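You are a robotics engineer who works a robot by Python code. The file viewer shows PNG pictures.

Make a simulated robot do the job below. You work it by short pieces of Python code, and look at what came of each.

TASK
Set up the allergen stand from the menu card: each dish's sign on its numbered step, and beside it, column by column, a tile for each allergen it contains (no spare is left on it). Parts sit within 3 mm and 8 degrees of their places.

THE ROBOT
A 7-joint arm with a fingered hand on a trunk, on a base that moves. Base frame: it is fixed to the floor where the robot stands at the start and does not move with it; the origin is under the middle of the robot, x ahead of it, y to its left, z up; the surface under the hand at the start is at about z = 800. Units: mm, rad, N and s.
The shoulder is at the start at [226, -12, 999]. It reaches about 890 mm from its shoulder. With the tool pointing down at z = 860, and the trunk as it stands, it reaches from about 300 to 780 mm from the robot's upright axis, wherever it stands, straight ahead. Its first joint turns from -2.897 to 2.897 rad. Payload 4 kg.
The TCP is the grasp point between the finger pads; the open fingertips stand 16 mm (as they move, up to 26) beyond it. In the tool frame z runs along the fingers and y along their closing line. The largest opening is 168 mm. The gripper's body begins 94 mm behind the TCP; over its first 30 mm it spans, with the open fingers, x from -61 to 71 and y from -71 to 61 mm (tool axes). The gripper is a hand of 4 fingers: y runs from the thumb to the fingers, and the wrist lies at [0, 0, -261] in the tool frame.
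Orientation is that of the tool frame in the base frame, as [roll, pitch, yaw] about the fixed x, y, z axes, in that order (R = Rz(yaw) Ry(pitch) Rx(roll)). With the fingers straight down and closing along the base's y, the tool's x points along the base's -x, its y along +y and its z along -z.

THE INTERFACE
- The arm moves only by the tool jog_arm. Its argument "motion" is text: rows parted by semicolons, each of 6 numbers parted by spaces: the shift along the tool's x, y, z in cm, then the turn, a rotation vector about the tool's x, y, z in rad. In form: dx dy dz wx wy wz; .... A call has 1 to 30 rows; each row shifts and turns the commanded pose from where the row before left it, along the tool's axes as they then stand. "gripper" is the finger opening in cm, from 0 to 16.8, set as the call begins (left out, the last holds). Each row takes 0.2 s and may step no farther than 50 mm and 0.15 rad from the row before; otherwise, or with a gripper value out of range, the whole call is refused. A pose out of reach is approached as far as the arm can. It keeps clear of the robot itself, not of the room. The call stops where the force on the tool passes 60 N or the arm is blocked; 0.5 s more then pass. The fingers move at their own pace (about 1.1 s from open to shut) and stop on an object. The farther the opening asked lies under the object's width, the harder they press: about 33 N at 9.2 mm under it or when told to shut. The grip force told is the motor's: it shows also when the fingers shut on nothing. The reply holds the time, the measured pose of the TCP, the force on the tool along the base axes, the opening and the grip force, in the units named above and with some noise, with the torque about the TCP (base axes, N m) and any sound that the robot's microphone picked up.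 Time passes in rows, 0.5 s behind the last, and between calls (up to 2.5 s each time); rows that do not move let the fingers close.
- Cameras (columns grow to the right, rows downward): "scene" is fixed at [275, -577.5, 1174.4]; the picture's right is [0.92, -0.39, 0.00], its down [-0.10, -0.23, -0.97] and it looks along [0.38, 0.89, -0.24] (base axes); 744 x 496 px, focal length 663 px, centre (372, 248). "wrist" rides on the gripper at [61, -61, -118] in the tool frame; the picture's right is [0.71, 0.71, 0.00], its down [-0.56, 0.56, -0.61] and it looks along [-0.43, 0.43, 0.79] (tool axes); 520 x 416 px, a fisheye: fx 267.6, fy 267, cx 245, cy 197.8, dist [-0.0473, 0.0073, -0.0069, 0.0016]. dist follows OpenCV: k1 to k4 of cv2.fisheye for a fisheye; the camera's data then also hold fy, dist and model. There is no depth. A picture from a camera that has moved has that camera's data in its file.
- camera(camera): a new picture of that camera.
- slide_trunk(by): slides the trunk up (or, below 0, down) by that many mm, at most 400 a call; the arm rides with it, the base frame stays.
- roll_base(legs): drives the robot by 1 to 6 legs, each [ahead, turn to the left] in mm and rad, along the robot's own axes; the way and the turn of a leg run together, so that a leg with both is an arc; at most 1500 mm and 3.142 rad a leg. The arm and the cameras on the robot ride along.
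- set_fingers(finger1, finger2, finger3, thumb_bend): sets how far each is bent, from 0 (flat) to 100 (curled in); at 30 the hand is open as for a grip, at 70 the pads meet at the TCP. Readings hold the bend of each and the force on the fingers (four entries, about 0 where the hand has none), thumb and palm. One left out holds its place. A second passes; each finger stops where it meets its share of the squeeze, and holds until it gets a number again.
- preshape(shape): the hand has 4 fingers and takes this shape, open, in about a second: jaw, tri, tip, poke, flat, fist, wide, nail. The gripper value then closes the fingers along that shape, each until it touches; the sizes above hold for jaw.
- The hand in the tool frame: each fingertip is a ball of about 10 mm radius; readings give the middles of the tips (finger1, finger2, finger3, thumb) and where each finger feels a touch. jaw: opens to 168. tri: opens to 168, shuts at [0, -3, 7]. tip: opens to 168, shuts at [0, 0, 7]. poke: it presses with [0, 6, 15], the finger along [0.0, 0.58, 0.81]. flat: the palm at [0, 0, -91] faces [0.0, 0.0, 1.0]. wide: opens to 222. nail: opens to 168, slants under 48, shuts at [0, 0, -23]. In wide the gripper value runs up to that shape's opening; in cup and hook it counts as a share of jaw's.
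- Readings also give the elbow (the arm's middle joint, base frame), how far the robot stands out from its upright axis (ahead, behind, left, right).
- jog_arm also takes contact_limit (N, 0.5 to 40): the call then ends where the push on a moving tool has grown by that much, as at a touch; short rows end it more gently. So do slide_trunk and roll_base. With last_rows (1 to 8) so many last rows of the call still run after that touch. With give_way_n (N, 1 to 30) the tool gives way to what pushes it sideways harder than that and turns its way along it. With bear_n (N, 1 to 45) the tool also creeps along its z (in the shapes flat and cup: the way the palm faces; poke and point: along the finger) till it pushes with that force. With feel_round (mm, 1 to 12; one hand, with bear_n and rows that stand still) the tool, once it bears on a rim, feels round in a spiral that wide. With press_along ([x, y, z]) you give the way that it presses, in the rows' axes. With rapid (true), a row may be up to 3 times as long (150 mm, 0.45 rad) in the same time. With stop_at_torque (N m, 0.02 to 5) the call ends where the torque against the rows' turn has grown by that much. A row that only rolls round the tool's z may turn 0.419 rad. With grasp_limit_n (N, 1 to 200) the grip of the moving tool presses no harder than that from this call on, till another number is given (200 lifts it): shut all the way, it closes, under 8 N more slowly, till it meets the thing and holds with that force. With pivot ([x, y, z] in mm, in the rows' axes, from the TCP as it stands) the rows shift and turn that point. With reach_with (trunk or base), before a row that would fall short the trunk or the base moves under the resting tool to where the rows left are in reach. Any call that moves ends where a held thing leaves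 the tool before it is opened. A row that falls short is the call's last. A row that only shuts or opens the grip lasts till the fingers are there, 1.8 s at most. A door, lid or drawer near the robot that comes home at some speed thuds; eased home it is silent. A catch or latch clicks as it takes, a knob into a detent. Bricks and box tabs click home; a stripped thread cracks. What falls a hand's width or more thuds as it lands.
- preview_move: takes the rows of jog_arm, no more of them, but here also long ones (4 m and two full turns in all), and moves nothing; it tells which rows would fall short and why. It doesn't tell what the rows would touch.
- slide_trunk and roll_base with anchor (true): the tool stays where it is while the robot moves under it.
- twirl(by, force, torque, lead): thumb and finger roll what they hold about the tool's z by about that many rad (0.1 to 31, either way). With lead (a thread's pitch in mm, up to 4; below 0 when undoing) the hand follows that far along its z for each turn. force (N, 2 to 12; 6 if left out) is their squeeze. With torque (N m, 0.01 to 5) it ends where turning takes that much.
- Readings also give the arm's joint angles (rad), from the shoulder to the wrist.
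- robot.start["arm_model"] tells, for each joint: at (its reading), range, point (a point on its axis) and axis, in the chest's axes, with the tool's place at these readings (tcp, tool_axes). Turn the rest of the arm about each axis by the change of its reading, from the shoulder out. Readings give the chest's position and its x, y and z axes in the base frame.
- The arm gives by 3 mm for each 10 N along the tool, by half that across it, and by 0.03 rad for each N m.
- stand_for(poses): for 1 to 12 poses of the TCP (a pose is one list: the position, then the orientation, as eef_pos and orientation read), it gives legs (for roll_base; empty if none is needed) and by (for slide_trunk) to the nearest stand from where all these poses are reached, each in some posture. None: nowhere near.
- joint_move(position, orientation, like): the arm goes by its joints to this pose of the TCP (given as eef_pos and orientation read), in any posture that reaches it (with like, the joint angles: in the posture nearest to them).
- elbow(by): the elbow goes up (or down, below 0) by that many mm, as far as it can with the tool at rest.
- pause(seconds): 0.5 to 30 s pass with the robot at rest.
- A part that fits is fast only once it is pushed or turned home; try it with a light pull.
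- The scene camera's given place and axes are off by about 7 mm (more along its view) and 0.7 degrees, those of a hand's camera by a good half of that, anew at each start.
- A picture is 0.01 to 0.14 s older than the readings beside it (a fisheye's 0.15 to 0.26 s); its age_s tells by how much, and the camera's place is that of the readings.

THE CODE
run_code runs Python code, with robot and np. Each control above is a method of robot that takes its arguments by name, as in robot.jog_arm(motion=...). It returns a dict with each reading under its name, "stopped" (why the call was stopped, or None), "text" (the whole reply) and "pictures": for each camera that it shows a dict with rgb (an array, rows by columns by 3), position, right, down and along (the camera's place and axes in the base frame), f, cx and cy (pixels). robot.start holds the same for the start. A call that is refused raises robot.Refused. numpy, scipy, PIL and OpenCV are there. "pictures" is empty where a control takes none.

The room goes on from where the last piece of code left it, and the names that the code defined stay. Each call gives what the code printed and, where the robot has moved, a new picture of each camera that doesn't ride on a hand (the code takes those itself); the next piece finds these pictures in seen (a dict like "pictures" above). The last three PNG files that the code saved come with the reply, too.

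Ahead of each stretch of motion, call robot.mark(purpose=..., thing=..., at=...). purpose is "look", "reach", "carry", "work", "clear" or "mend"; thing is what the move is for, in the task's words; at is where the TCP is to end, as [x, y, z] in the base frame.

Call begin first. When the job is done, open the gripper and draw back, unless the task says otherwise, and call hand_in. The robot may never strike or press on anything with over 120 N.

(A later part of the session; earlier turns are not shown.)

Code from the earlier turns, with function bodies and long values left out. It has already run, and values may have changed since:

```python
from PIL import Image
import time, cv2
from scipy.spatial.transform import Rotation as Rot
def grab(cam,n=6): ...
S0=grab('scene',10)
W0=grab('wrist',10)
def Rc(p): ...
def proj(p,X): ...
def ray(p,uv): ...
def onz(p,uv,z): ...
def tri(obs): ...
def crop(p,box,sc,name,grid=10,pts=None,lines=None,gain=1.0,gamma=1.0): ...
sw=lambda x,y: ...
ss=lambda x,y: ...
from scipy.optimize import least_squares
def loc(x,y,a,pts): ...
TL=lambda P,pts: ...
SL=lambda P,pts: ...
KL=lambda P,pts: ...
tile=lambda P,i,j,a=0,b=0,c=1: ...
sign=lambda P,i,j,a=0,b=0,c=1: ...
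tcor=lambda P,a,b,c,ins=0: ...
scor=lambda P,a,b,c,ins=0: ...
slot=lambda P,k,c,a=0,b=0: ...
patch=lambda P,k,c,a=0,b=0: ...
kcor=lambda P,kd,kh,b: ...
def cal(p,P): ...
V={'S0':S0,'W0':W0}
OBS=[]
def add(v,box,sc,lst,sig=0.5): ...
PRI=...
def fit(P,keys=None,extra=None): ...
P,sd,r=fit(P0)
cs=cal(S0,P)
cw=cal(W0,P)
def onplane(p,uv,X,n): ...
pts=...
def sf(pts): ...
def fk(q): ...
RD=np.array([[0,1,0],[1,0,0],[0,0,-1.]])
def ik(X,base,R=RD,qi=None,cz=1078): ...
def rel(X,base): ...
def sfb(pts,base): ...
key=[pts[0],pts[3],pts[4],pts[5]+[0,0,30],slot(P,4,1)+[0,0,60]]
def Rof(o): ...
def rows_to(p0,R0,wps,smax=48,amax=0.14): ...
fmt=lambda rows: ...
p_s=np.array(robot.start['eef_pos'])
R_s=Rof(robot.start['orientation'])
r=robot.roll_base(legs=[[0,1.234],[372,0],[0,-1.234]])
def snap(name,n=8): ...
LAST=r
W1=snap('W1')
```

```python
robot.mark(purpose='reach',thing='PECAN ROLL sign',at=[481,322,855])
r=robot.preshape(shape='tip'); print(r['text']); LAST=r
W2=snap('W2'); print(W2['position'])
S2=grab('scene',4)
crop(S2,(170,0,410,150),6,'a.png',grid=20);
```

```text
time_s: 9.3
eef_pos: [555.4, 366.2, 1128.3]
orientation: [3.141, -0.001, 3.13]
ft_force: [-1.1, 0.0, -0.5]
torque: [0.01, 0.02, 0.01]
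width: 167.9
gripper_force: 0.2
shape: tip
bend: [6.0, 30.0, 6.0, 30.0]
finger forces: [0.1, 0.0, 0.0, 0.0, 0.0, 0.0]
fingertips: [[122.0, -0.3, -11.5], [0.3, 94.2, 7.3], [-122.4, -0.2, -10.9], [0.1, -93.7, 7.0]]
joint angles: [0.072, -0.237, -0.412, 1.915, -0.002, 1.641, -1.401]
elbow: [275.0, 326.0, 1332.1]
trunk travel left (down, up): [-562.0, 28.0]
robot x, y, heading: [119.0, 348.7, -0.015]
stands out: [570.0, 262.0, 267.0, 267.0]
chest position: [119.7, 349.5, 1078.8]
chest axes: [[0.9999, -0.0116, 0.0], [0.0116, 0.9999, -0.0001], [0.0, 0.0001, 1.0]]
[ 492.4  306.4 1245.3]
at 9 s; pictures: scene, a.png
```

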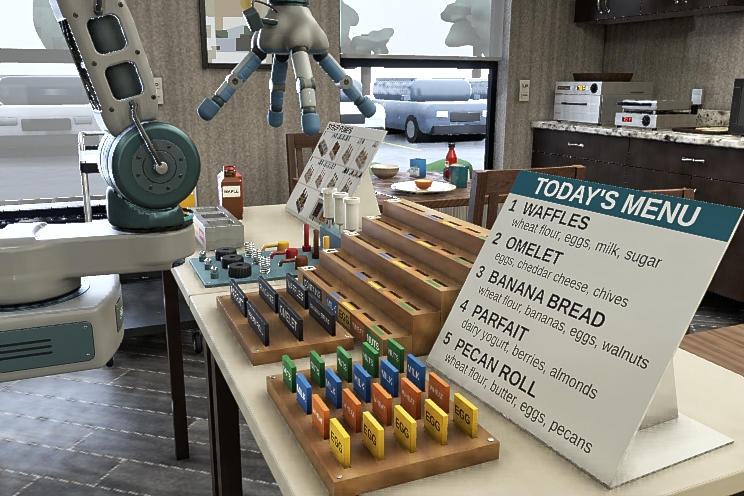

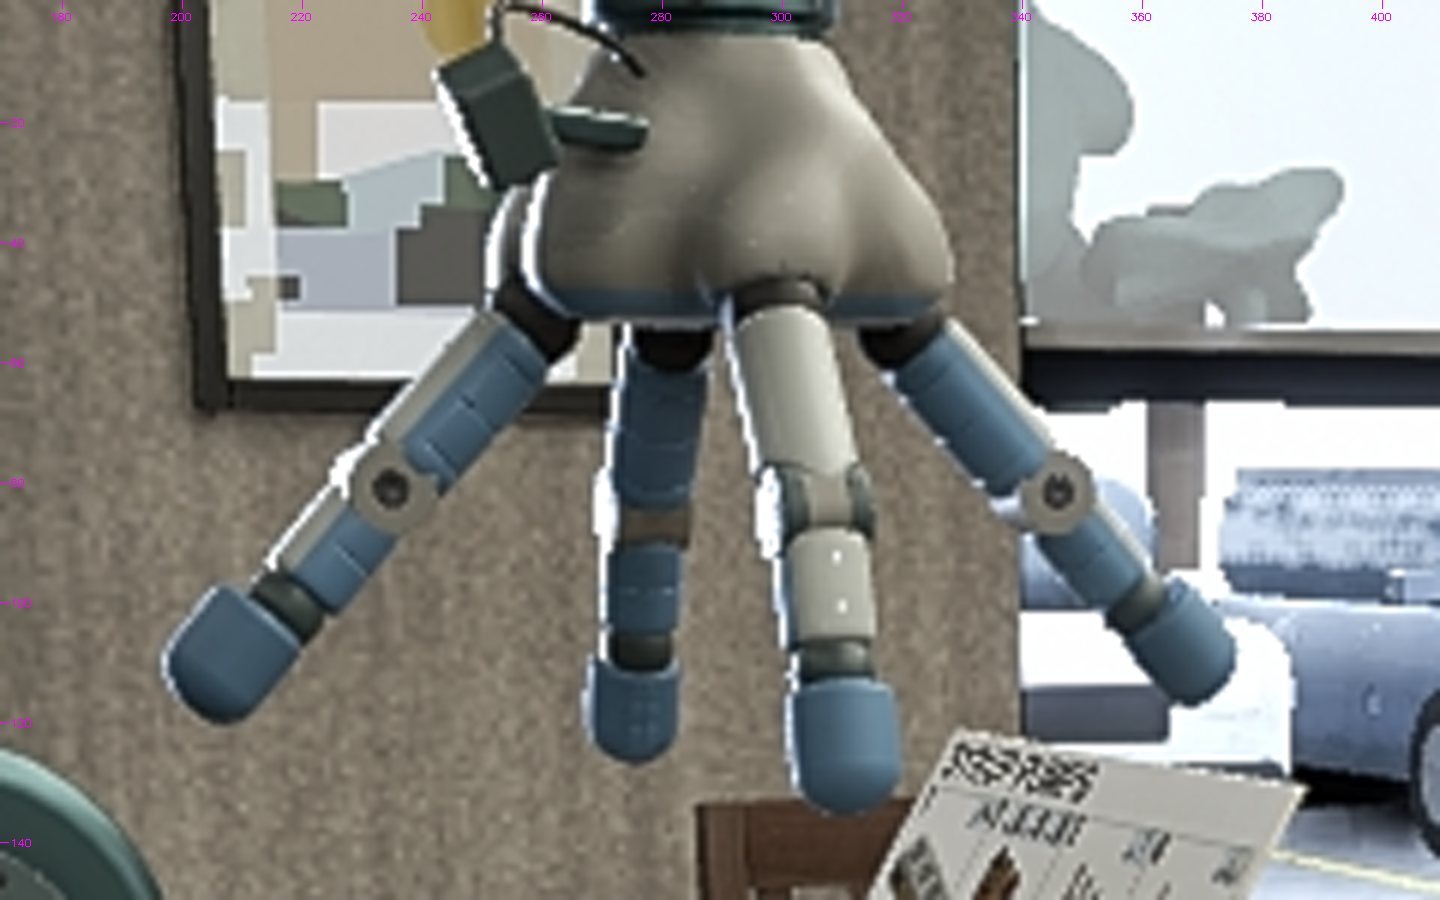

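```python
import scipy.ndimage as ndi
NOM=dict(px=36,py=58,spx=50,spy=128,D=45,H=30,cp=58)
STATE={'tiles':{(i,j) for i in range(5) for j in range(4)},'signs':{(i,j) for i in range(3) for j in range(2)},'placed':set()}
import copy
def rect(x,y,z,a,b): return [((x-a,y-b,z),(x-a,y+b,z)),((x+a,y-b,z),(x+a,y+b,z)),((x-a,y-b,z),(x+a,y-b,z)),((x-a,y+b,z),(x+a,y+b,z))]
def edges(P):
    K=[];Kn=[];T=[];Tn=[];S=[];Sn=[]
    for k in range(5):
        z=P['H0']+k*P['H']; x=k*P['D']
        K.append(((x,0,z),(x,P['W'],z))); Kn.append(('step',k,0))
        K.append(((x,0,z),(x+P['D'],0,z))); Kn.append(('stepend',k,0))
        K.append(((x,P['W'],z),(x+P['D'],P['W'],z))); Kn.append(('stepend',k,1))
        for c in range(4):
            K+=rect(x+P['ds'],P['c0']+c*P['cp'],z,P['slw']/2,P['sll']/2); Kn+=[('slot',k,c)]*4
            if c!=1: K+=rect(x+P['dp'],P['c0']+c*P['cp'],z,P['pw']/2,P['pl']/2); Kn+=[('patch',k,c)]*4
        K+=rect(x+P['ds'],P['g0'],z,P['slw']/2,P['gl']/2); Kn+=[('slot',k,4)]*4
    T+=rect(0,0,0,P['TLx'],P['TLy']); Tn+=[('track',0,0)]*4
    for i in range(5):
        for j in range(4): T+=rect((i-2)*P['px'],(j-1.5)*P['py'],P['e'],P['t']/2,P['w']/2); Tn+=[('tile',i,j)]*4
    S+=rect(0,0,0,P['SLx'],P['SLy']); Sn+=[('srack',0,0)]*4
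    for i in range(3):
        for j in range(2): S+=rect((i-1)*P['spx'],(j-.5)*P['spy'],P['se'],P['st']/2,P['sw']/2); Sn+=[('sign',i,j)]*4
    E=np.r_[KL(P,np.reshape(K,(-1,3))),TL(P,np.reshape(T,(-1,3))),SL(P,np.reshape(S,(-1,3)))].reshape(-1,2,3)
    return E,Kn+Tn+Sn
def boxes(P,st):
    B=[]
    for k in range(5):
        h=P['H0']+k*P['H']; B.append((KL(P,[(k+.5)*P['D'],P['W']/2,h/2])[0],P['ka'],(P['D']/2,P['W']/2,h/2)))
    for i,j in st['tiles']: B.append((tile(P,i,j,0,0,.5),P['ta'],(P['t']/2,P['w']/2,P['e']/2)))
    for i,j in st['signs']: B.append((sign(P,i,j,0,0,.5),P['sa'],(P['st']/2,P['sw']/2,P['se']/2)))
    for k,c in st['placed']: B.append((slot(P,k,c)+[0,0,16.5],P['ka'],(3.5,20.5 if c<4 else 55.5,17)))
    return B
def visible(C,X,B):
    ok=np.ones(len(X),bool)
    for c,a,h in B:
        R=Rot.from_euler('z',a).as_matrix(); o=(X-c)@R; d=(C-X)@R; d=d/np.linalg.norm(d,axis=1)[:,None]; d[np.abs(d)<1e-9]=1e-9
        h=np.array(h)-.05; t1=(-h-o)/d; t2=(h-o)/d; tn=np.minimum(t1,t2).max(1); tf=np.maximum(t1,t2).min(1)
        ok&=~((tf>tn)&(tf>0.3))
    return ok
def finger_chain(tip):
    tip=np.array(tip,float); return tip
def hand_caps(tips):
    caps=[]
    for tp,u in zip(tips,[(1,0),(0,1),(-1,0),(0,-1)]):
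        u=np.array([u[0],u[1],0.]); tp=np.array(tp,float); b=np.array([42,-95.]); t=np.array([tp@u,tp[2]]); L1,L2=58.5,57.5
        d=np.linalg.norm(t-b); a=(L1*L1-L2*L2+d*d)/(2*d); h=np.sqrt(max(L1*L1-a*a,0)); e=(t-b)/d; kn=b+a*e+h*np.array([e[1],-e[0]])
        f=lambda v:u*v[0]+np.array([0,0,v[1]])
        caps+=[(f(b),f(kn),14),(f(kn),f(t),13.5)]
    caps.append((np.array([0,0,-135.]),np.array([0,0,-136.]),50))
    return caps
CAMP=np.array([61,-61,-118.]); 
_R=Rof(robot.start['orientation']); CAMR=Rc(W0)@_R; U,_,Vt=np.linalg.svd(CAMR); CAMR=U@Vt
gy,gx=np.mgrid[0:416,0:520]
TOOLCAM=dict(W0); TOOLCAM.update(position=CAMP,right=CAMR[0],down=CAMR[1],along=CAMR[2])
def handmask(tips,held=None):
    c=cal(TOOLCAM,P); D=ray(c,np.c_[gx.ravel(),gy.ravel()]); m=np.zeros(len(D),bool)
    caps=hand_caps(tips)
    for a,b,r in caps:
        for s in np.linspace(0,1,12):
            v=a+(b-a)*s-c['position']; t=D@v; m|=(t>0)&(v@v-t*t<r*r)
    if held:
        h=np.array([held/2+3,5,27.]); o=c['position']-np.array([0,0,24.]); t1=(-h-o)/D; t2=(h-o)/D
        m|=np.maximum(t1,t2).min(1)>np.minimum(t1,t2).max(1)
    m=m.reshape(416,520); m|=(gy>338)|(np.hypot(gx-245,gy-198)>262)
    return ndi.binary_dilation(m,iterations=4)
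DV={}
def vcam(v,P,dv=None):
    q=cal(V[v],P); d=DV.get(v,np.zeros(6)) if dv is None else dv
    q['position']=q['position']+d[:3]; R=Rc(q)@Rot.from_rotvec(d[3:]/1000).as_matrix().T
    q['right'],q['down'],q['along']=R; return q
MEAS={}
def measure(v,P,rad=2.5,kinds=None):
    p=V[v]; c=vcam(v,P); E,N=edges(P); st=p['state']; ei=[];sv=[]
    for n,(e,nm) in enumerate(zip(E,N)):
        if kinds and nm[0] not in kinds: continue
        if nm[0]=='tile' and nm[1:] not in st['tiles']: continue
        if nm[0]=='sign' and nm[1:] not in st['signs']: continue
        if nm[0]=='slot' and nm[1:] in st['placed']: continue
        if ((e-c['position'])@c['along']).max()<10: continue
        uv=proj(c,e); L=np.linalg.norm(uv[1]-uv[0])
        if L<3.5: continue
        m=int(min(12,max(1,(L-4)//4))); 
        for s in ([.5] if m==1 else np.linspace(3/L+.03,1-3/L-.03,m)): ei.append(n); sv.append(s)
    ei=np.array(ei); sv=np.array(sv); X=E[ei,0]*(1-sv[:,None])+E[ei,1]*sv[:,None]
    dE=E[ei,1]-E[ei,0]; dE/=np.linalg.norm(dE,axis=1)[:,None]
    uv=proj(c,X); tg=proj(c,X+dE*.5)-uv; tg/=np.linalg.norm(tg,axis=1)[:,None]; nr=np.c_[-tg[:,1],tg[:,0]]
    Hh,Ww=p['rgb'].shape[:2]; B=boxes(P,st)
    ok=(uv[:,0]>6)&(uv[:,0]<Ww-7)&(uv[:,1]>6)&(uv[:,1]<Hh-7)&visible(c['position'],X,B)
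    if 'mask' in p: ok&=~p['mask'][np.clip(uv[:,1].astype(int),0,Hh-1),np.clip(uv[:,0].astype(int),0,Ww-1)]
    ei,sv,uv,tg,nr=[a[ok] for a in (ei,sv,uv,tg,nr)]
    ts=np.arange(-rad-1,rad+1.01,.25); G=uv[:,None,None]+ts[None,:,None,None]*nr[:,None,None]+np.array([-1,0,1.])[None,None,:,None]*tg[:,None,None]
    if 'spl' not in p: p['spl']=[ndi.spline_filter(p['rgb'][...,k].astype(float)) for k in range(3)]
    pr=np.stack([ndi.map_coordinates(p['spl'][k],[G[...,1],G[...,0]],prefilter=False,mode='nearest').mean(2) for k in range(3)],-1)
    g=np.linalg.norm(pr[:,4:]-pr[:,:-4],axis=2); tt=ts[2:-2]
    pk=(g[:,1:-1]>=g[:,2:])&(g[:,1:-1]>g[:,:-2]); sc=np.where(pk,g[:,1:-1]*np.exp(-.5*(tt[1:-1]/(rad*.7))**2),0); j=sc.argmax(1)+1; a=np.arange(len(j))
    off=tt[j]+.25*.5*(g[a,j-1]-g[a,j+1])/np.minimum(g[a,j-1]-2*g[a,j]+g[a,j+1],-1e-6)
    good=(sc.max(1)>0)&(g[a,j]>9)
    MEAS[v]=dict(ei=ei[good],s=sv[good],m=(uv+off[:,None]*nr)[good],n=nr[good],w=np.clip(g[a,j]/30,.3,1)[good]); return good.sum()
def eres(v,c,E):
    M=MEAS[v]; X=E[M['ei'],0]*(1-M['s'][:,None])+E[M['ei'],1]*M['s'][:,None]
    return ((proj(c,X)-M['m'])*M['n']).sum(1)
def vprior(v): return V[v].get('prior',np.array([1,1,1,3,3,3.]))
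def fitview(v,P,its=(4,2.5,1.5),kinds=None):
    E,N=edges(P)
    for rad in its:
        measure(v,P,rad,kinds)
        f=lambda d:np.r_[eres(v,vcam(v,P,d),E)*MEAS[v]['w']/.6,d/vprior(v)/2]
        o=least_squares(f,DV.get(v,np.zeros(6)),loss='cauchy',f_scale=1.2); DV[v]=o.x
    r=eres(v,vcam(v,P),E); return np.round(DV[v],2),len(r),round(1.48*np.median(np.abs(r)),2)
def overlay(v,P,name,box=(0,0,520,416),sc=3,**kw):
    c=vcam(v,P); E,N=edges(P); L=[]
    for n in set(MEAS[v]['ei']): L.append(proj(c,E[n,0]+np.linspace(0,1,8)[:,None]*(E[n,1]-E[n,0])))
    return crop(V[v],box,sc,name,grid=20,lines=L,**kw)
def snap(name,n=8,held=None):
    q=grab('wrist',n); q['eef']=np.array(LAST['eef_pos']); q['ori']=np.array(LAST['orientation']); q['tips']=LAST['fingertips']; q['state']=copy.deepcopy(STATE); q['mask']=handmask(q['tips'],held); q['q']=LAST['joint angles']; V[name]=q; DV.pop(name,None); return q
for v in ['S0','W0','W1','W2']: V[v]['state']=copy.deepcopy(STATE)
W0['mask']=W1['mask']=handmask(robot.start['fingertips']); W2['mask']=handmask(LAST['fingertips'])
W0['prior']=np.array([8,8,1,3,3,15.]); S0['prior']=np.full(6,.01)
W2['eef']=np.array(LAST['eef_pos'])
measure('W2',P,4); overlay('W2',P,'a.png');
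Image.fromarray((W2['rgb']*(1-.5*W2['mask'][...,None])).astype(np.uint8)).resize((1040,832)).save('b.png')
```

```text
at 9 s; pictures: a.png, b.png
```

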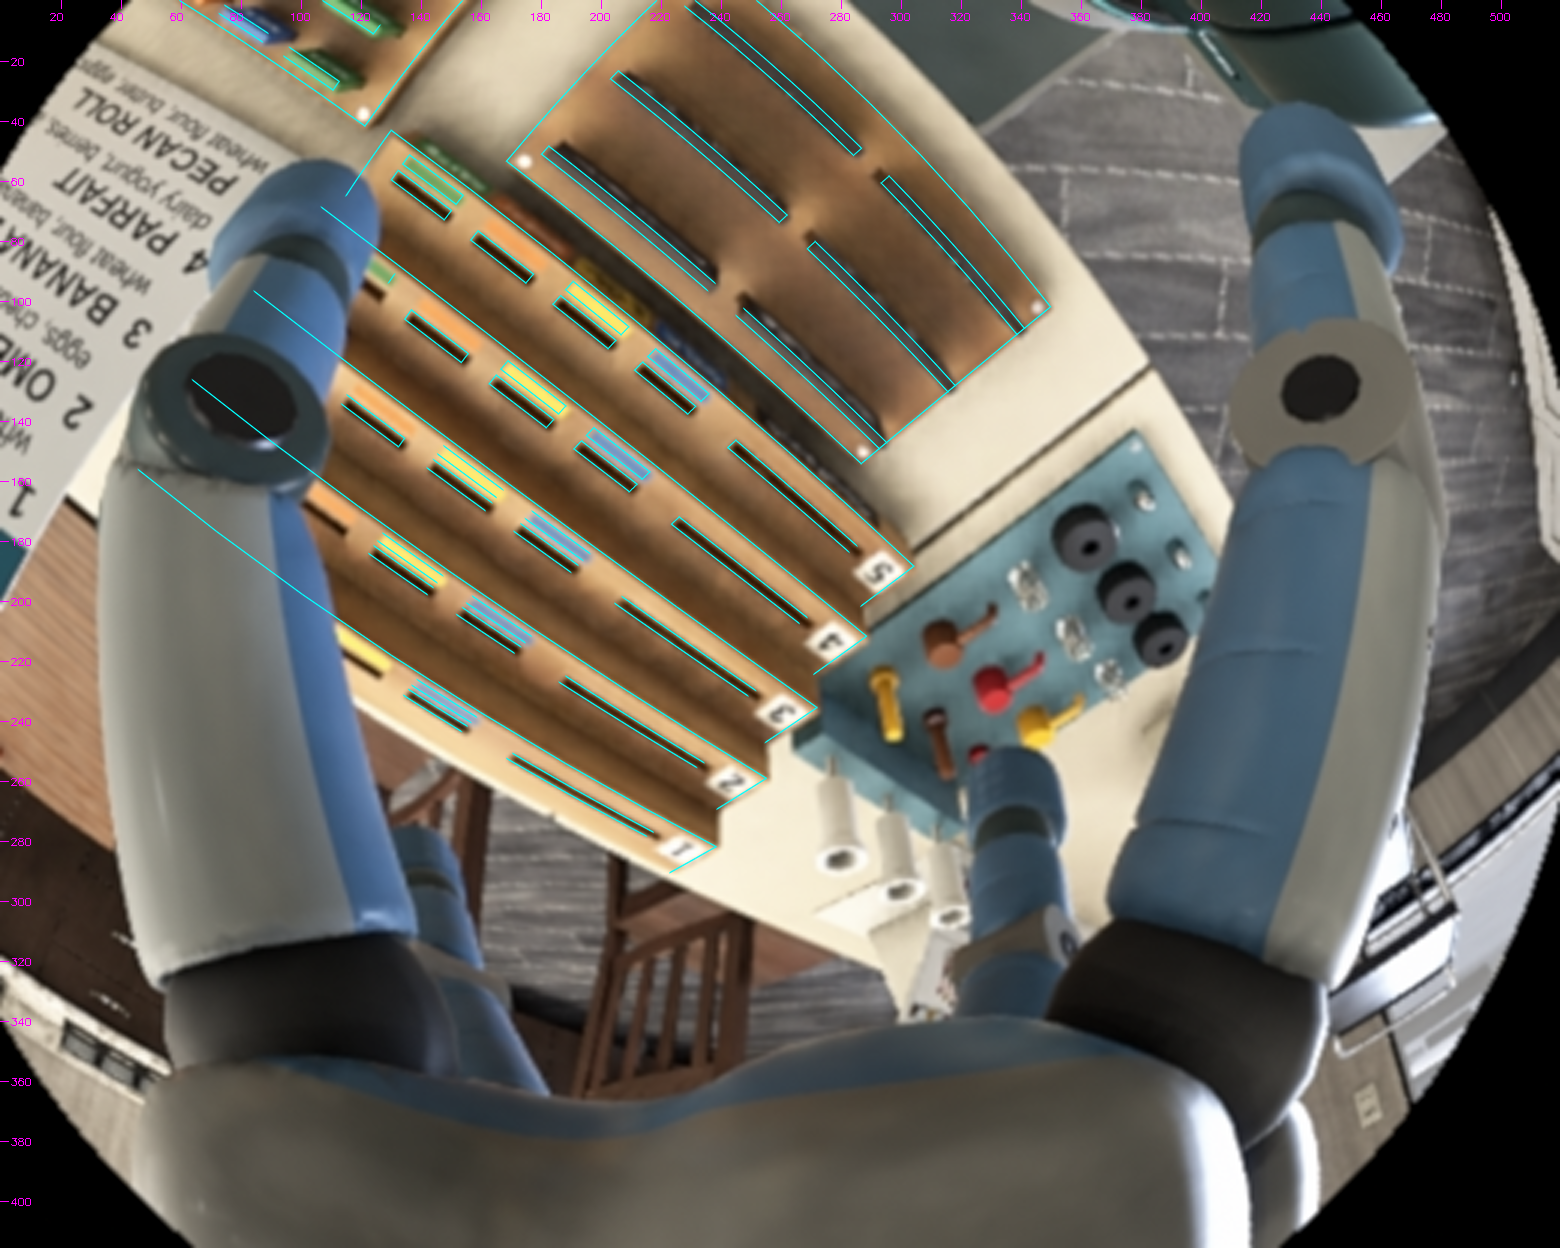

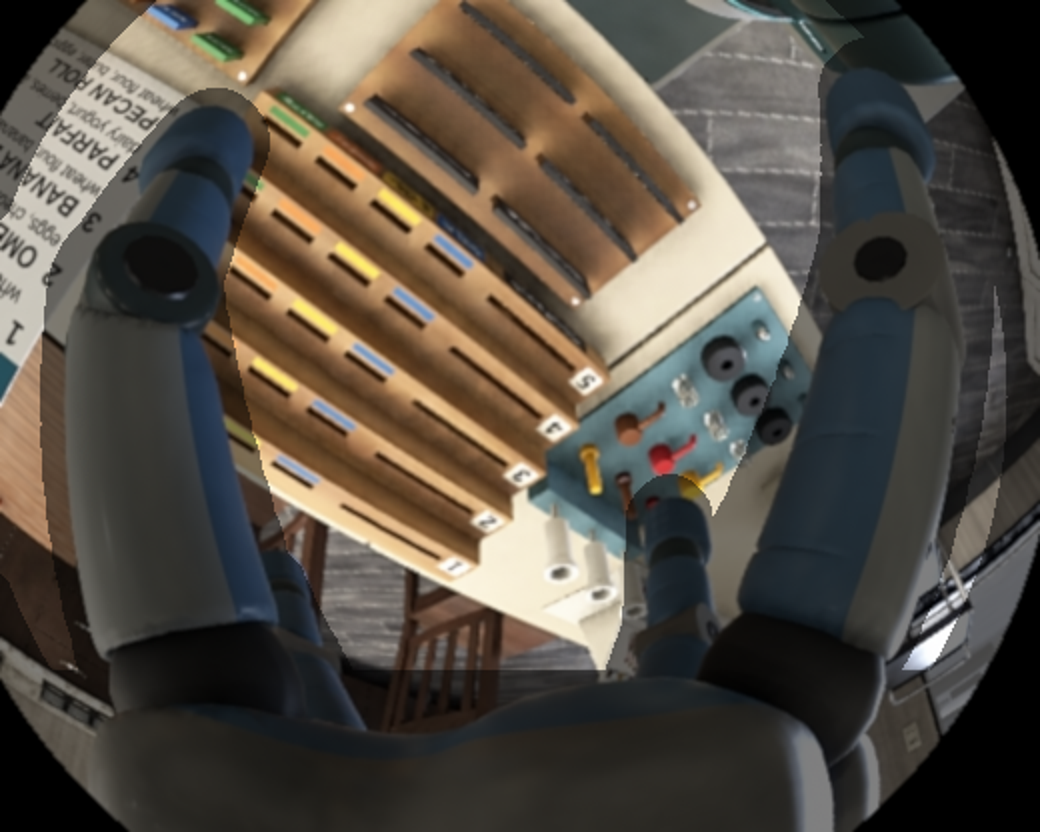

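```python
P.update(px=36,py=58,spx=50,spy=128,D=45,H=30,cp=58) if False else None
def bundle(P,views,keys=None,rad=1.5,pri={}):
    keys=keys or list(P)
    for v in views: measure(v,P,rad)
    nk=len(keys); PR={**PRI,**pri}
    ob=[o for o in OBS if o[0] in views]
    def parts(Q,E,v,d):
        c=vcam(v,Q,d); r=[eres(v,c,E)*MEAS[v]['w']/(.8),]
        oo=[o for o in ob if o[0]==v]
        if oo: r.append(((proj(c,[f(Q,*a) for _,f,a,uv,s in oo])-[o[3] for o in oo])/np.array([o[4] for o in oo])[:,None]).ravel())
        return np.concatenate(r)
    x=np.array([P[k] for k in keys],float); D={v:DV.get(v,np.zeros(6)).copy() for v in views}
    for it in range(6):
        Q=dict(P); Q.update(zip(keys,x)); E,_=edges(Q); r0={v:parts(Q,E,v,D[v]) for v in views}
        n=nk+6*len(views); Hs=np.zeros((n,n)); g=np.zeros(n); JK={v:[] for v in views}
        for k in keys:
            h=1e-5 if k in('ta','sa','ka') else 1e-2; Q2=dict(Q); Q2[k]+=h; E2,_=edges(Q2)
            for v in views: JK[v].append((parts(Q2,E2,v,D[v])-r0[v])/h)
        for a,v in enumerate(views):
            J=np.array(JK[v]+[(parts(Q,E,v,D[v]+.01*np.eye(6)[i])-r0[v])/.01 for i in range(6)]).T
            w=1/(1+(r0[v]/1.0)**2); idx=np.r_[np.arange(nk),nk+6*a+np.arange(6)]
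            Hs[np.ix_(idx,idx)]+=J.T@(J*w[:,None]); g[idx]+=J.T@(w*r0[v])
            ii=nk+6*a+np.arange(6); Hs[ii,ii]+=1/vprior(v)**2; g[ii]+=D[v]/vprior(v)**2
        for i,k in enumerate(keys):
            if k in PR: Hs[i,i]+=1/PR[k][1]**2; g[i]+=(x[i]-PR[k][0])/PR[k][1]**2
            Hs[i,i]+=1e-4
        dx=-np.linalg.solve(Hs,g); x+=dx[:nk]
        for a,v in enumerate(views): D[v]+=dx[nk+6*a:nk+6*a+6]
    Q=dict(P); Q.update(zip(keys,map(float,x))); DV.update(D); sd=np.sqrt(np.diag(np.linalg.inv(Hs)))
    return Q,dict(zip(keys,sd))
def show(P,sd): print(', '.join(f"{k}={P[k]:.4f}±{sd.get(k,0):.4f}" if k in('ta','sa','ka') else f"{k}={P[k]:.2f}±{sd.get(k,0):.1f}" for k in P))
for v in ['W0','W2']: print(v,fitview(v,P,(2.5,1.5)))
t=time.time()
for rad in (2,1.5): P,sd=bundle(P,['S0','W0','W2'],rad=rad)
show(P,sd); print({v:np.round(DV[v],1) for v in DV},time.time()-t)
cs=vcam('S0',P); c2=vcam('W2',P)
w3=lambda x,y:((x+.5)/3-.5,(y+.5)/3-.5)
print('cup',tri([(cs,(351,197.5)),(c2,w3(841,858))]),'yellow peg',tri([(cs,(326,235.5)),(c2,w3(893,738))]))
overlay('S0',P,'a.png',(200,185,510,496),4);
```

```text
W0 (array([ 1.26, -1.02, -2.45,  4.45,  0.62,  0.17]), 527, np.float64(0.34))
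W2 (array([-1.26, -2.76, -0.58,  2.72, -1.65, -1.97]), 583, np.float64(0.32))
zt=803.36±3.1, tx=547.47±2.6, ty=51.52±2.9, ta=0.0061±0.0035, th=19.22±0.5, TLx=91.20±0.6, TLy=123.96±0.8, ins=6.86±0.2, px=35.73±0.2, py=57.45±0.4, t=6.06±0.1, w=39.80±0.4, e=32.76±0.3, sx=530.90±2.9, sy=388.59±3.1, sa=0.0065±0.0036, sh=18.97±0.5, SLx=74.46±0.5, SLy=133.81±0.9, spx=49.49±0.3, spy=126.99±1.1, st=5.82±0.2, sw=108.28±1.0, se=32.38±0.3, kx=626.49±2.8, ky=195.52±2.8, ka=0.0058±0.0035, D=44.64±0.3, H=29.76±0.2, H0=34.06±0.5, W=399.90±2.8, ds=18.13±0.2, slw=6.06±0.2, c0=36.22±0.5, cp=57.54±0.4, sll=39.67±0.8, g0=309.25±2.3, gl=102.44±3.2, dp=7.73±0.2, pw=14.58±0.3, pl=39.88±0.6, s0=2.30±3.1, s1=-7.20±2.4, s2=-10.07±5.9, s3=0.59±0.8, s4=5.67±3.3, s5=-4.36±1.3, w0=0.88±2.2, w1=-1.91±2.2, w2=8.09±3.0, w3=-2.01±2.4, w4=1.03±3.1, w5=2.10±3.1
{'W0': array([ 1.3,  2.5, -0.8, -0. ,  0.5,  0.2]), 'W2': array([-0.1,  0.1,  0.2,  1.3, -0.5, -0.5]), 'S0': array([ 0., -0.,  0., -0., -0., -0.])} 3.2300221920013428
cup (array([764.49470341, 669.68302439, 951.01434121]), [array([-0.2,  0.1]), array([-0.2,  0.2])]) yellow peg (array([711.73335931, 674.74976005, 874.59808907]), [array([ 0.1, -0. ]), array([ 0.1, -0.1])])
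at 9 s; pictures: a.png
```

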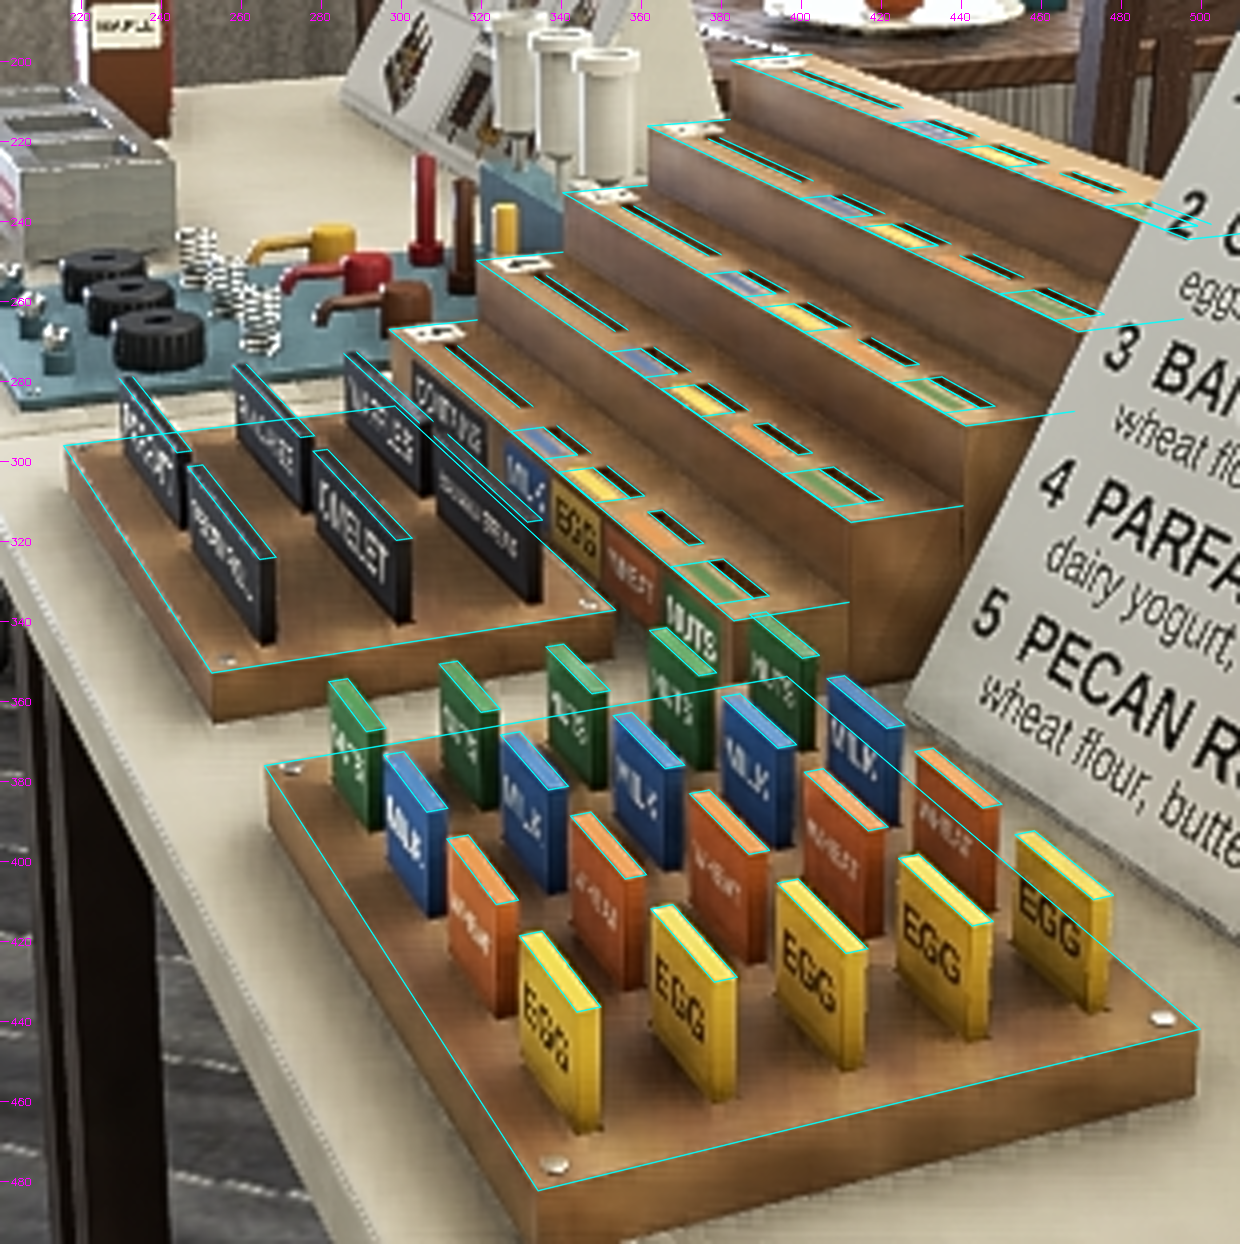

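```python
def Rz(a): return Rot.from_euler('z',a).as_matrix()
def cur(): return np.array(LAST['eef_pos'],float),Rof(LAST['orientation'])
def path_rows(wps,R1=None,vmax=42,acc=16,blend=25,vend=None,p0=None,R0=None):
    p,R=cur(); p=p if p0 is None else p0; R=R if R0 is None else R0; R1=R if R1 is None else R1
    W=[p]+[np.array(w,float) for w in wps]; pts=[W[0]]
    bl=blend if np.ndim(blend) else [blend]*len(W)
    for i in range(1,len(W)-1):
        a,b,c=W[i-1:i+2]; la,lc=np.linalg.norm(a-b),np.linalg.norm(c-b)
        A=b+(a-b)*min(bl[i-1],la*(.95 if i==1 else .5))/la; C=b+(c-b)*min(bl[i-1],lc*(.95 if i==len(W)-2 else .5))/lc
        for s in np.linspace(0,1,12): pts.append((1-s)**2*A+2*s*(1-s)*b+s*s*C)
    pts.append(W[-1]); pts=np.array(pts); S=np.r_[0,np.cumsum(np.linalg.norm(np.diff(pts,axis=0),axis=1))]; L=max(S[-1],1e-6)
    rv=Rot.from_matrix(R1@R.T).as_rotvec(); ang=np.linalg.norm(rv)
    vm=min(vmax,0.14*L/max(ang,1e-9))
    for n in range(1,29):
        k=np.arange(n); v=np.minimum(np.minimum(acc*(k+.7),acc*(n-k-.3)),vm)
        if v.sum()>=L: break
    s=np.cumsum(v)/v.sum(); rows=[]; pp=p; RR=R
    for si in s:
        X=np.array([np.interp(si*L,S,pts[:,i]) for i in range(3)]); Rn=Rot.from_rotvec(rv*si).as_matrix()@R
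        rows.append(np.r_[RR.T@(X-pp)/10,Rot.from_matrix(RR.T@Rn).as_rotvec()]); pp=X; RR=Rn
    return rows
def brief(r): print('t',r['time_s'],'pos',r['eef_pos'],'ori',r['orientation'],'F',r['ft_force'],'T',r['torque'],'w',r['width'],'gf',r['gripper_force'],'ff',r['finger forces'],'stop',r['stopped'])
LOG=[]
def jog(rows,**kw):
    global LAST
    r=robot.jog_arm(motion=fmt(rows),**kw); LAST=r; LOG.append({k:v for k,v in r.items() if k!='pictures'}); brief(r); return r
Z=[np.zeros(6)]
RW=Rz(0.006)@RD
tg=sign(P,0,0); print(tg)
full=path_rows([[515,342,1020],tg+[0,0,70],tg],RW); print(len(full),robot.preview_move(motion=fmt(full))['text'])
robot.mark(purpose='reach',thing='PECAN ROLL sign',at=[float(x) for x in tg])
r=jog(path_rows([[515,342,1010]],RW)+Z,gripper=3.0); print(r['text'])
snap('W3'); print(fitview('W3',P,kinds=['step','stepend','slot','track','tile','srack','sign'])); overlay('W3',P,'a.png');
```

```text
[481.81536744 324.77097013 854.71104776]
13 every row is in reach
fingertips at the last pose, as now bent (base frame): [[480.0, 447.0, 865.0], [574.0, 325.0, 848.0], [482.0, 203.0, 866.0], [388.0, 325.0, 847.0]]
t 12.3 pos [515.5, 342.6, 1010.5] ori [3.138, 0.001, 1.577] F [0.2, -0.2, -1.0] T [-0.01, 0.0, -0.01] w 28.7 gf 0.1 ff [0.1, 0.1, 0.0, 0.0, 0.0, 0.0] stop None
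time_s: 12.3
eef_pos: [515.5, 342.6, 1010.5]
orientation: [3.138, 0.001, 1.577]
ft_force: [0.2, -0.2, -1.0]
torque: [-0.01, 0.0, -0.01]
width: 28.7
gripper_force: 0.1
shape: tip
bend: [4.0, 63.0, 4.0, 63.0]
finger forces: [0.1, 0.1, 0.0, 0.0, 0.0, 0.0]
fingertips: [[125.4, -0.8, -13.1], [0.2, 24.8, 6.4], [-123.7, 0.1, -12.7], [-0.1, -23.7, 6.8]]
joint angles: [-0.113, 0.225, -0.588, 2.447, 0.01, 1.279, -0.138]
elbow: [229.1, 379.5, 1315.9]
joints allow a turn about the tool's z of: [1.745, -1.222]
trunk travel left (down, up): [-562.0, 28.0]
robot x, y, heading: [118.9, 348.7, -0.015]
stands out: [467.0, 262.0, 267.0, 267.0]
chest position: [119.7, 349.5, 1078.8]
chest axes: [[0.9999, -0.0116, -0.0001], [0.0116, 0.9999, -0.0001], [0.0001, 0.0001, 1.0]]
(array([-2.32,  1.93, -0.88, -4.26, -3.08,  0.43]), 327, np.float64(0.14))
at 12 s; pictures: scene, a.png
```

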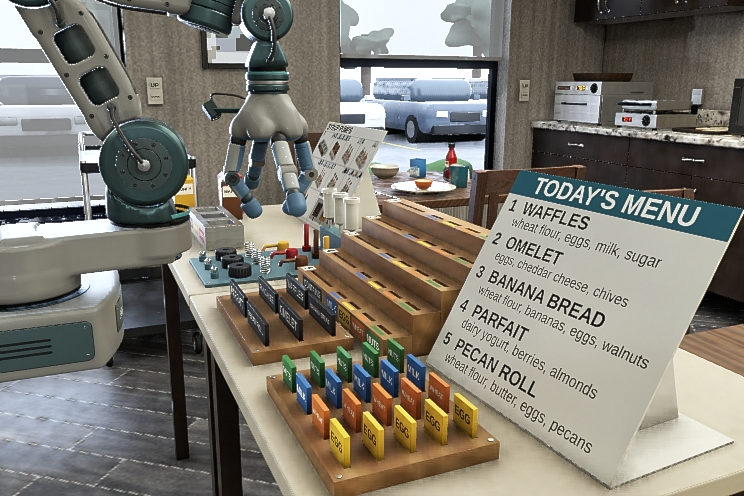

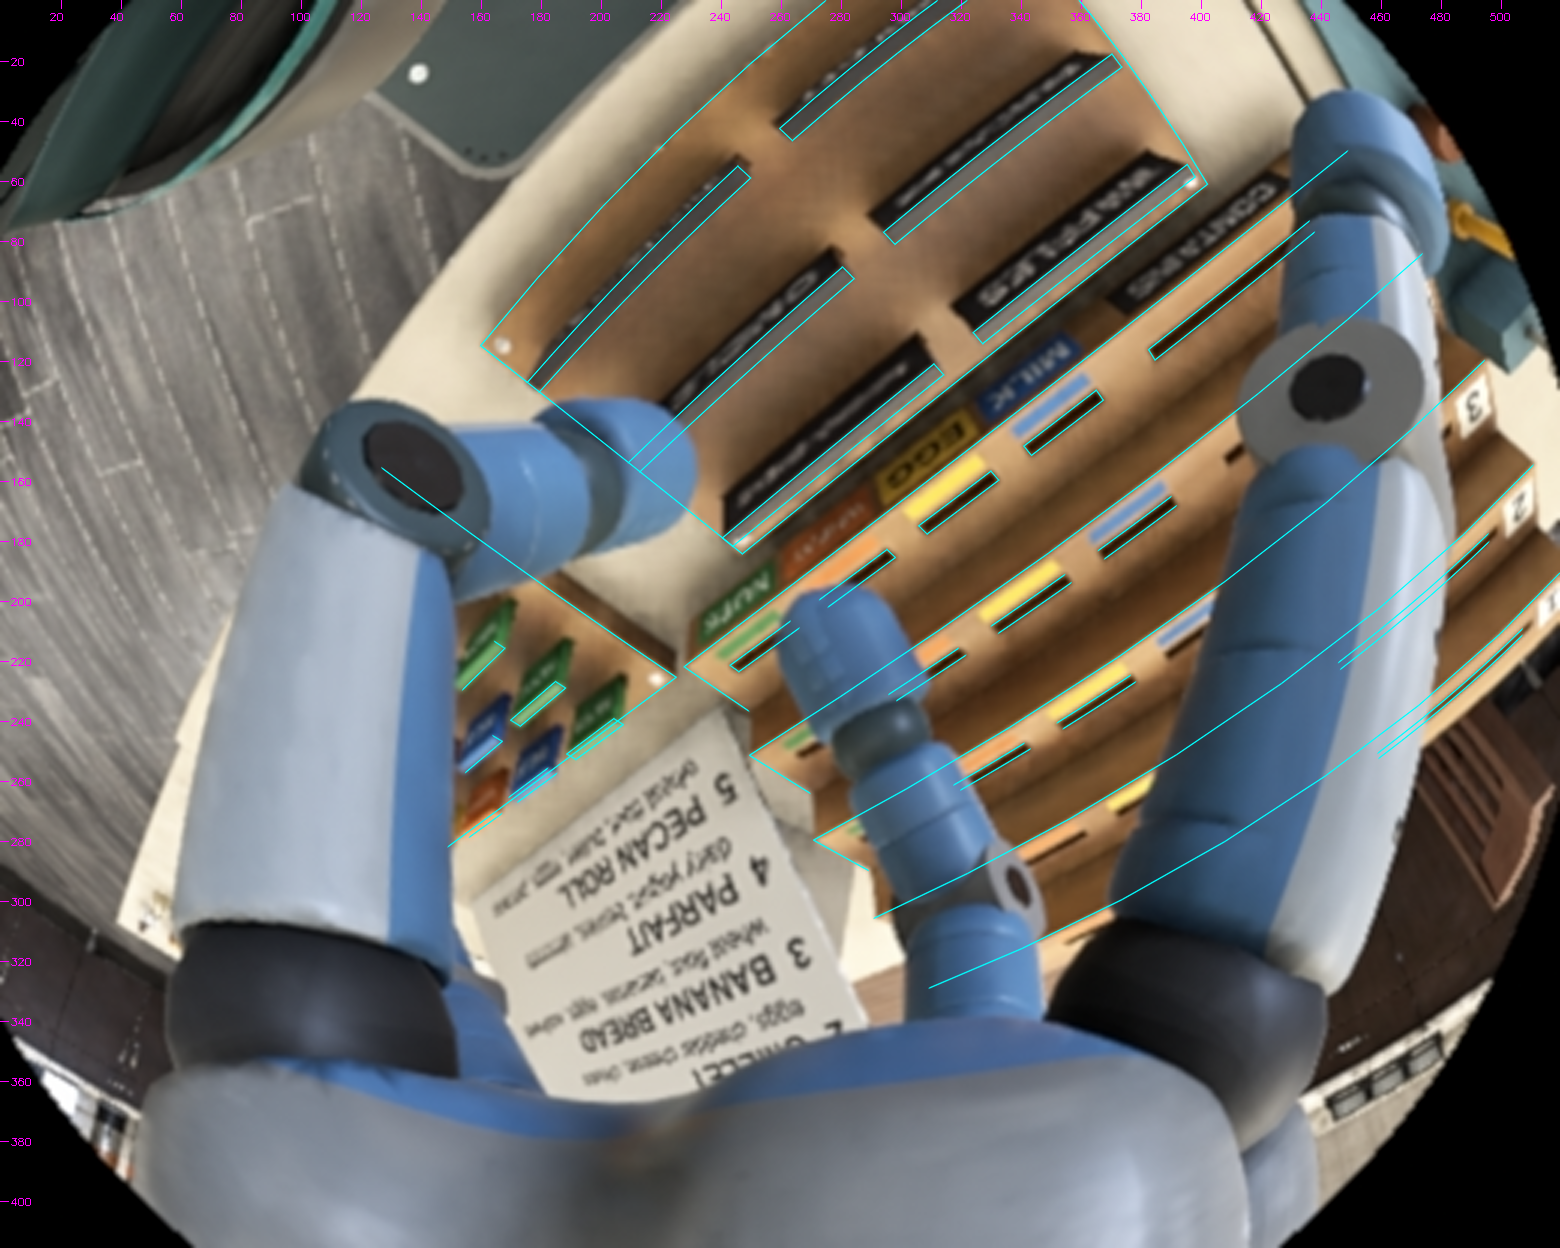

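```python
KIN=['step','stepend','slot','track','tile','srack','sign']
_measure=measure
def measure(v,P,rad=2.5,kinds=None): return _measure(v,P,rad,kinds or KIN)
P['pw']=7
for rad in (2,1.5): P,sd=bundle(P,['S0','W0','W2','W3'],rad=rad)
show(P,sd); print({v:np.round(DV[v],1) for v in DV})
tg=sign(P,0,0); RW=Rz(P['sa'])@RD; print(tg)
r=jog(path_rows([tg+[0,0,75],tg+[0,0,45]],RW)+Z,gripper=2.4); print(r['fingertips'],r['joint angles'],r['elbow'],r['chest position'])
snap('W4'); print(fitview('W4',P)); overlay('W4',P,'a.png');
```

```text
zt=804.10±2.6, tx=547.82±1.4, ty=50.60±1.9, ta=0.0054±0.0031, th=19.14±0.4, TLx=91.04±0.5, TLy=123.78±0.7, ins=6.85±0.2, px=35.67±0.2, py=57.37±0.3, t=6.05±0.1, w=39.72±0.3, e=32.74±0.2, sx=531.49±1.3, sy=387.11±1.2, sa=0.0055±0.0031, sh=19.00±0.5, SLx=74.34±0.4, SLy=133.63±0.8, spx=49.51±0.3, spy=126.37±0.9, st=5.93±0.1, sw=108.92±0.8, se=32.33±0.3, kx=626.85±1.4, ky=194.54±1.5, ka=0.0050±0.0031, D=44.61±0.3, H=29.73±0.2, H0=33.92±0.5, W=399.39±2.4, ds=18.10±0.2, slw=6.08±0.2, c0=35.99±0.5, cp=57.40±0.4, sll=39.71±0.6, g0=308.85±2.1, gl=102.57±2.7, dp=7.51±0.3, pw=6.30±1.0, pl=38.45±1.7, s0=2.46±3.0, s1=-7.39±2.3, s2=-9.84±5.4, s3=0.63±0.8, s4=6.42±2.9, s5=-4.11±1.3, w0=-0.04±1.1, w1=-2.41±1.6, w2=7.72±2.2, w3=-3.05±2.1, w4=0.59±2.6, w5=1.98±2.7
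{'W0': array([ 1.6,  2.7, -0.9, -0.2,  1.3, -0. ]), 'W2': array([-0. ,  0. ,  0.3,  0.7, -0.3, -1.1]), 'S0': array([ 0., -0.,  0., -0., -0., -0.]), 'W3': array([-0.1,  0.1, -0.1, -1.5, -0.9,  0.6])}
[482.32923939 323.6472165  855.43330438]
t 14.5 pos [480.2, 321.9, 899.5] ori [-3.136, -0.002, 1.577] F [0.0, -0.5, 0.7] T [0.03, 0.01, -0.01] w 22.6 gf 0.1 ff [0.1, 0.1, 0.1, 0.0, 0.1, 0.1] stop None
[[124.4, 1.0, -12.6], [0.1, 21.0, 7.3], [-123.9, -0.2, -11.9], [0.0, -21.6, 7.6]] [-0.651, 1.281, -0.19, 2.573, 0.0, 0.766, -0.649] [302.5, 451.6, 1339.5] [119.8, 349.4, 1079.0]
(array([-3.  ,  0.06,  0.76, -6.38, -8.39,  0.88]), 186, np.float64(0.21))
at 14 s; pictures: scene, a.png
```

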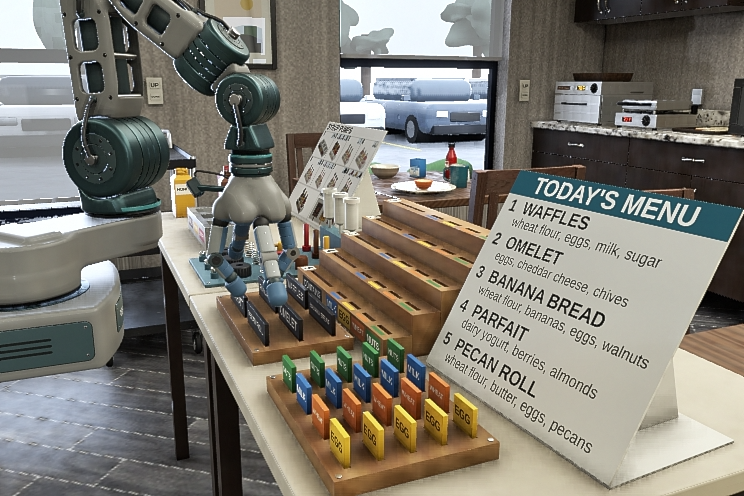

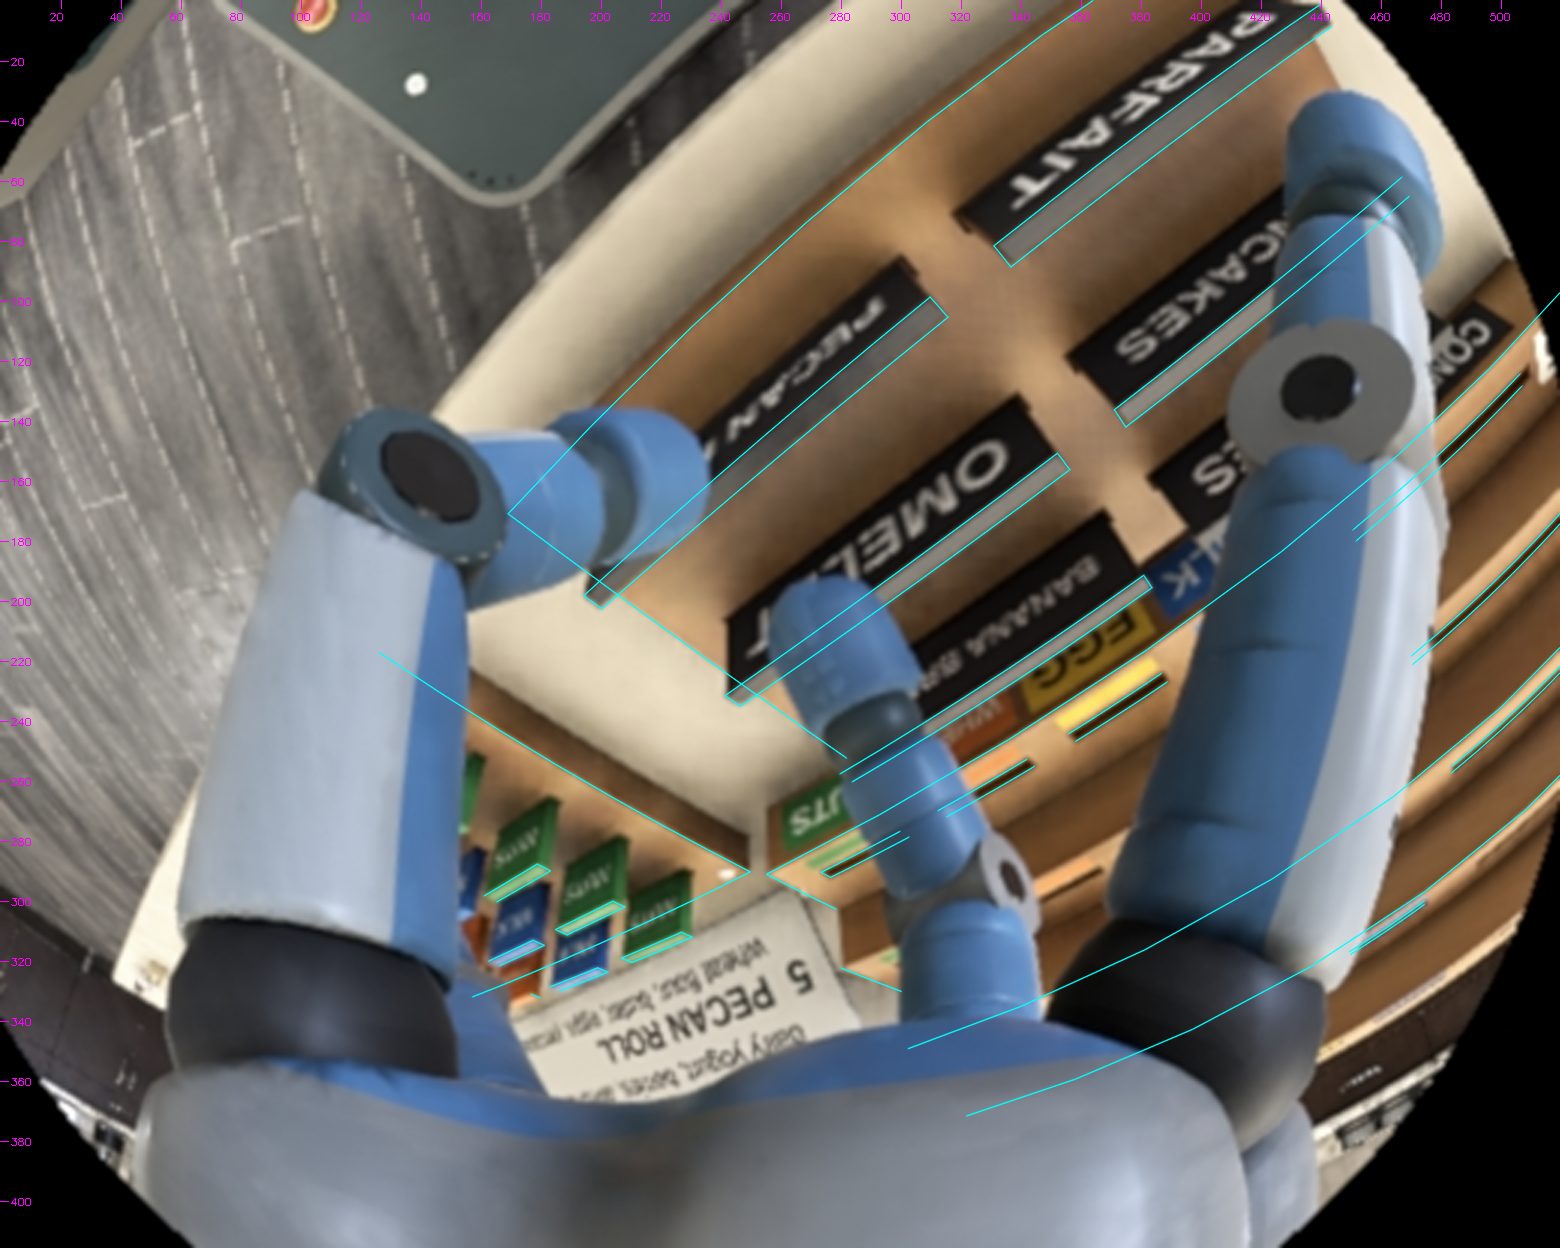

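```python
W0['eef']=np.array(robot.start['eef_pos']); W0['ori']=np.array(robot.start['orientation']); W0['tips']=robot.start['fingertips']
W2['ori']=np.array([3.141,-0.001,3.13]); W2['tips']=[[122.0,-0.3,-11.5],[0.3,94.2,7.3],[-122.4,-0.2,-10.9],[0.1,-93.7,7.0]]
for v in ['W0','W2','W3','W4']:
    p=V[v]; R=Rof(p['ori']); print(v,np.round(R.T@(p['position']-p['eef']),1),np.round(1000*Rot.from_matrix((Rc(p)@R).T@CAMR).as_rotvec(),1))
for rad in (2,1.5): P,sd=bundle(P,['S0','W0','W2','W3','W4'],rad=rad)
show(P,sd); print({v:np.round(DV[v],1) for v in DV})
def circ(c,X,r):
    v=np.array(X)-c['position']; d=np.linalg.norm(v); v=v/d; a=np.cross(v,[0,0,1.]); a/=np.linalg.norm(a); b=np.cross(v,a); t=np.linspace(0,2*np.pi,40)[:,None]
    return proj(c,np.array(X)+r*(np.cos(t)*a+np.sin(t)*b))
ct=cal(TOOLCAM,P); print(ct['position'])
crop(W0,(50,30,450,310),3,'a.png',grid=20,lines=[circ(ct,x,10) for x in W0['tips']]+[circ(TOOLCAM,x,1) for x in W0['tips']]+[circ(ct,x,.3) for x in W0['tips']]);
crop(V['W4'],(160,110,330,260),8,'b.png',grid=20,lines=[circ(ct,x,10) for x in V['W4']['tips']]+[circ(TOOLCAM,x,1) for x in V['W4']['tips']]+[circ(ct,x,.3) for x in V['W4']['tips']]);
```

```text
W0 [  62.7  -60.9 -119.2] [-0. -0.  0.]
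W2 [  62.4  -60.5 -117. ] [ 1.8 -0.1 -1.9]
W3 [  60.6  -62.3 -116.4] [ 0.  -2.5  1.1]
W4 [  62.5  -60.3 -117.1] [ 1.4  2.9 -2.8]
zt=803.52±2.5, tx=548.57±1.3, ty=49.70±1.6, ta=0.0045±0.0031, th=19.12±0.4, TLx=91.27±0.4, TLy=124.13±0.6, ins=6.86±0.2, px=35.77±0.2, py=57.53±0.3, t=6.09±0.1, w=39.86±0.3, e=32.85±0.2, sx=532.39±1.1, sy=386.97±1.0, sa=0.0049±0.0030, sh=19.12±0.5, SLx=74.59±0.4, SLy=133.92±0.6, spx=49.60±0.2, spy=126.68±0.7, st=5.83±0.1, sw=109.30±0.6, se=32.51±0.3, kx=627.87±1.3, ky=193.91±1.3, ka=0.0040±0.0030, D=44.75±0.2, H=29.82±0.2, H0=34.03±0.5, W=400.72±1.9, ds=18.16±0.2, slw=6.08±0.1, c0=36.08±0.4, cp=57.57±0.3, sll=39.83±0.6, g0=309.84±1.8, gl=103.13±2.7, dp=7.54±0.3, pw=6.30±1.0, pl=38.59±1.7, s0=2.96±2.9, s1=-7.08±2.3, s2=-12.42±4.3, s3=0.81±0.7, s4=7.17±2.9, s5=-3.88±1.2, w0=-0.75±1.0, w1=-2.53±1.5, w2=7.09±2.1, w3=-5.73±1.8, w4=0.98±2.4, w5=2.29±2.6
{'W0': array([ 1.5,  2.3, -1.1, -1.8,  2.4, -0.6]), 'W2': array([ 0.1,  0.1,  0.2, -0.2, -0. , -1.4]), 'S0': array([ 0., -0.,  0., -0., -0., -0.]), 'W3': array([ 1. ,  0.2, -0.7, -0. , -0.6,  0. ]), 'W4': array([-1.3, -0.1,  0.9, -3.4, -4. ,  0.9])}
[  58.79470492  -59.85816479 -110.85622014]
at 14 s; pictures: a.png, b.png
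```

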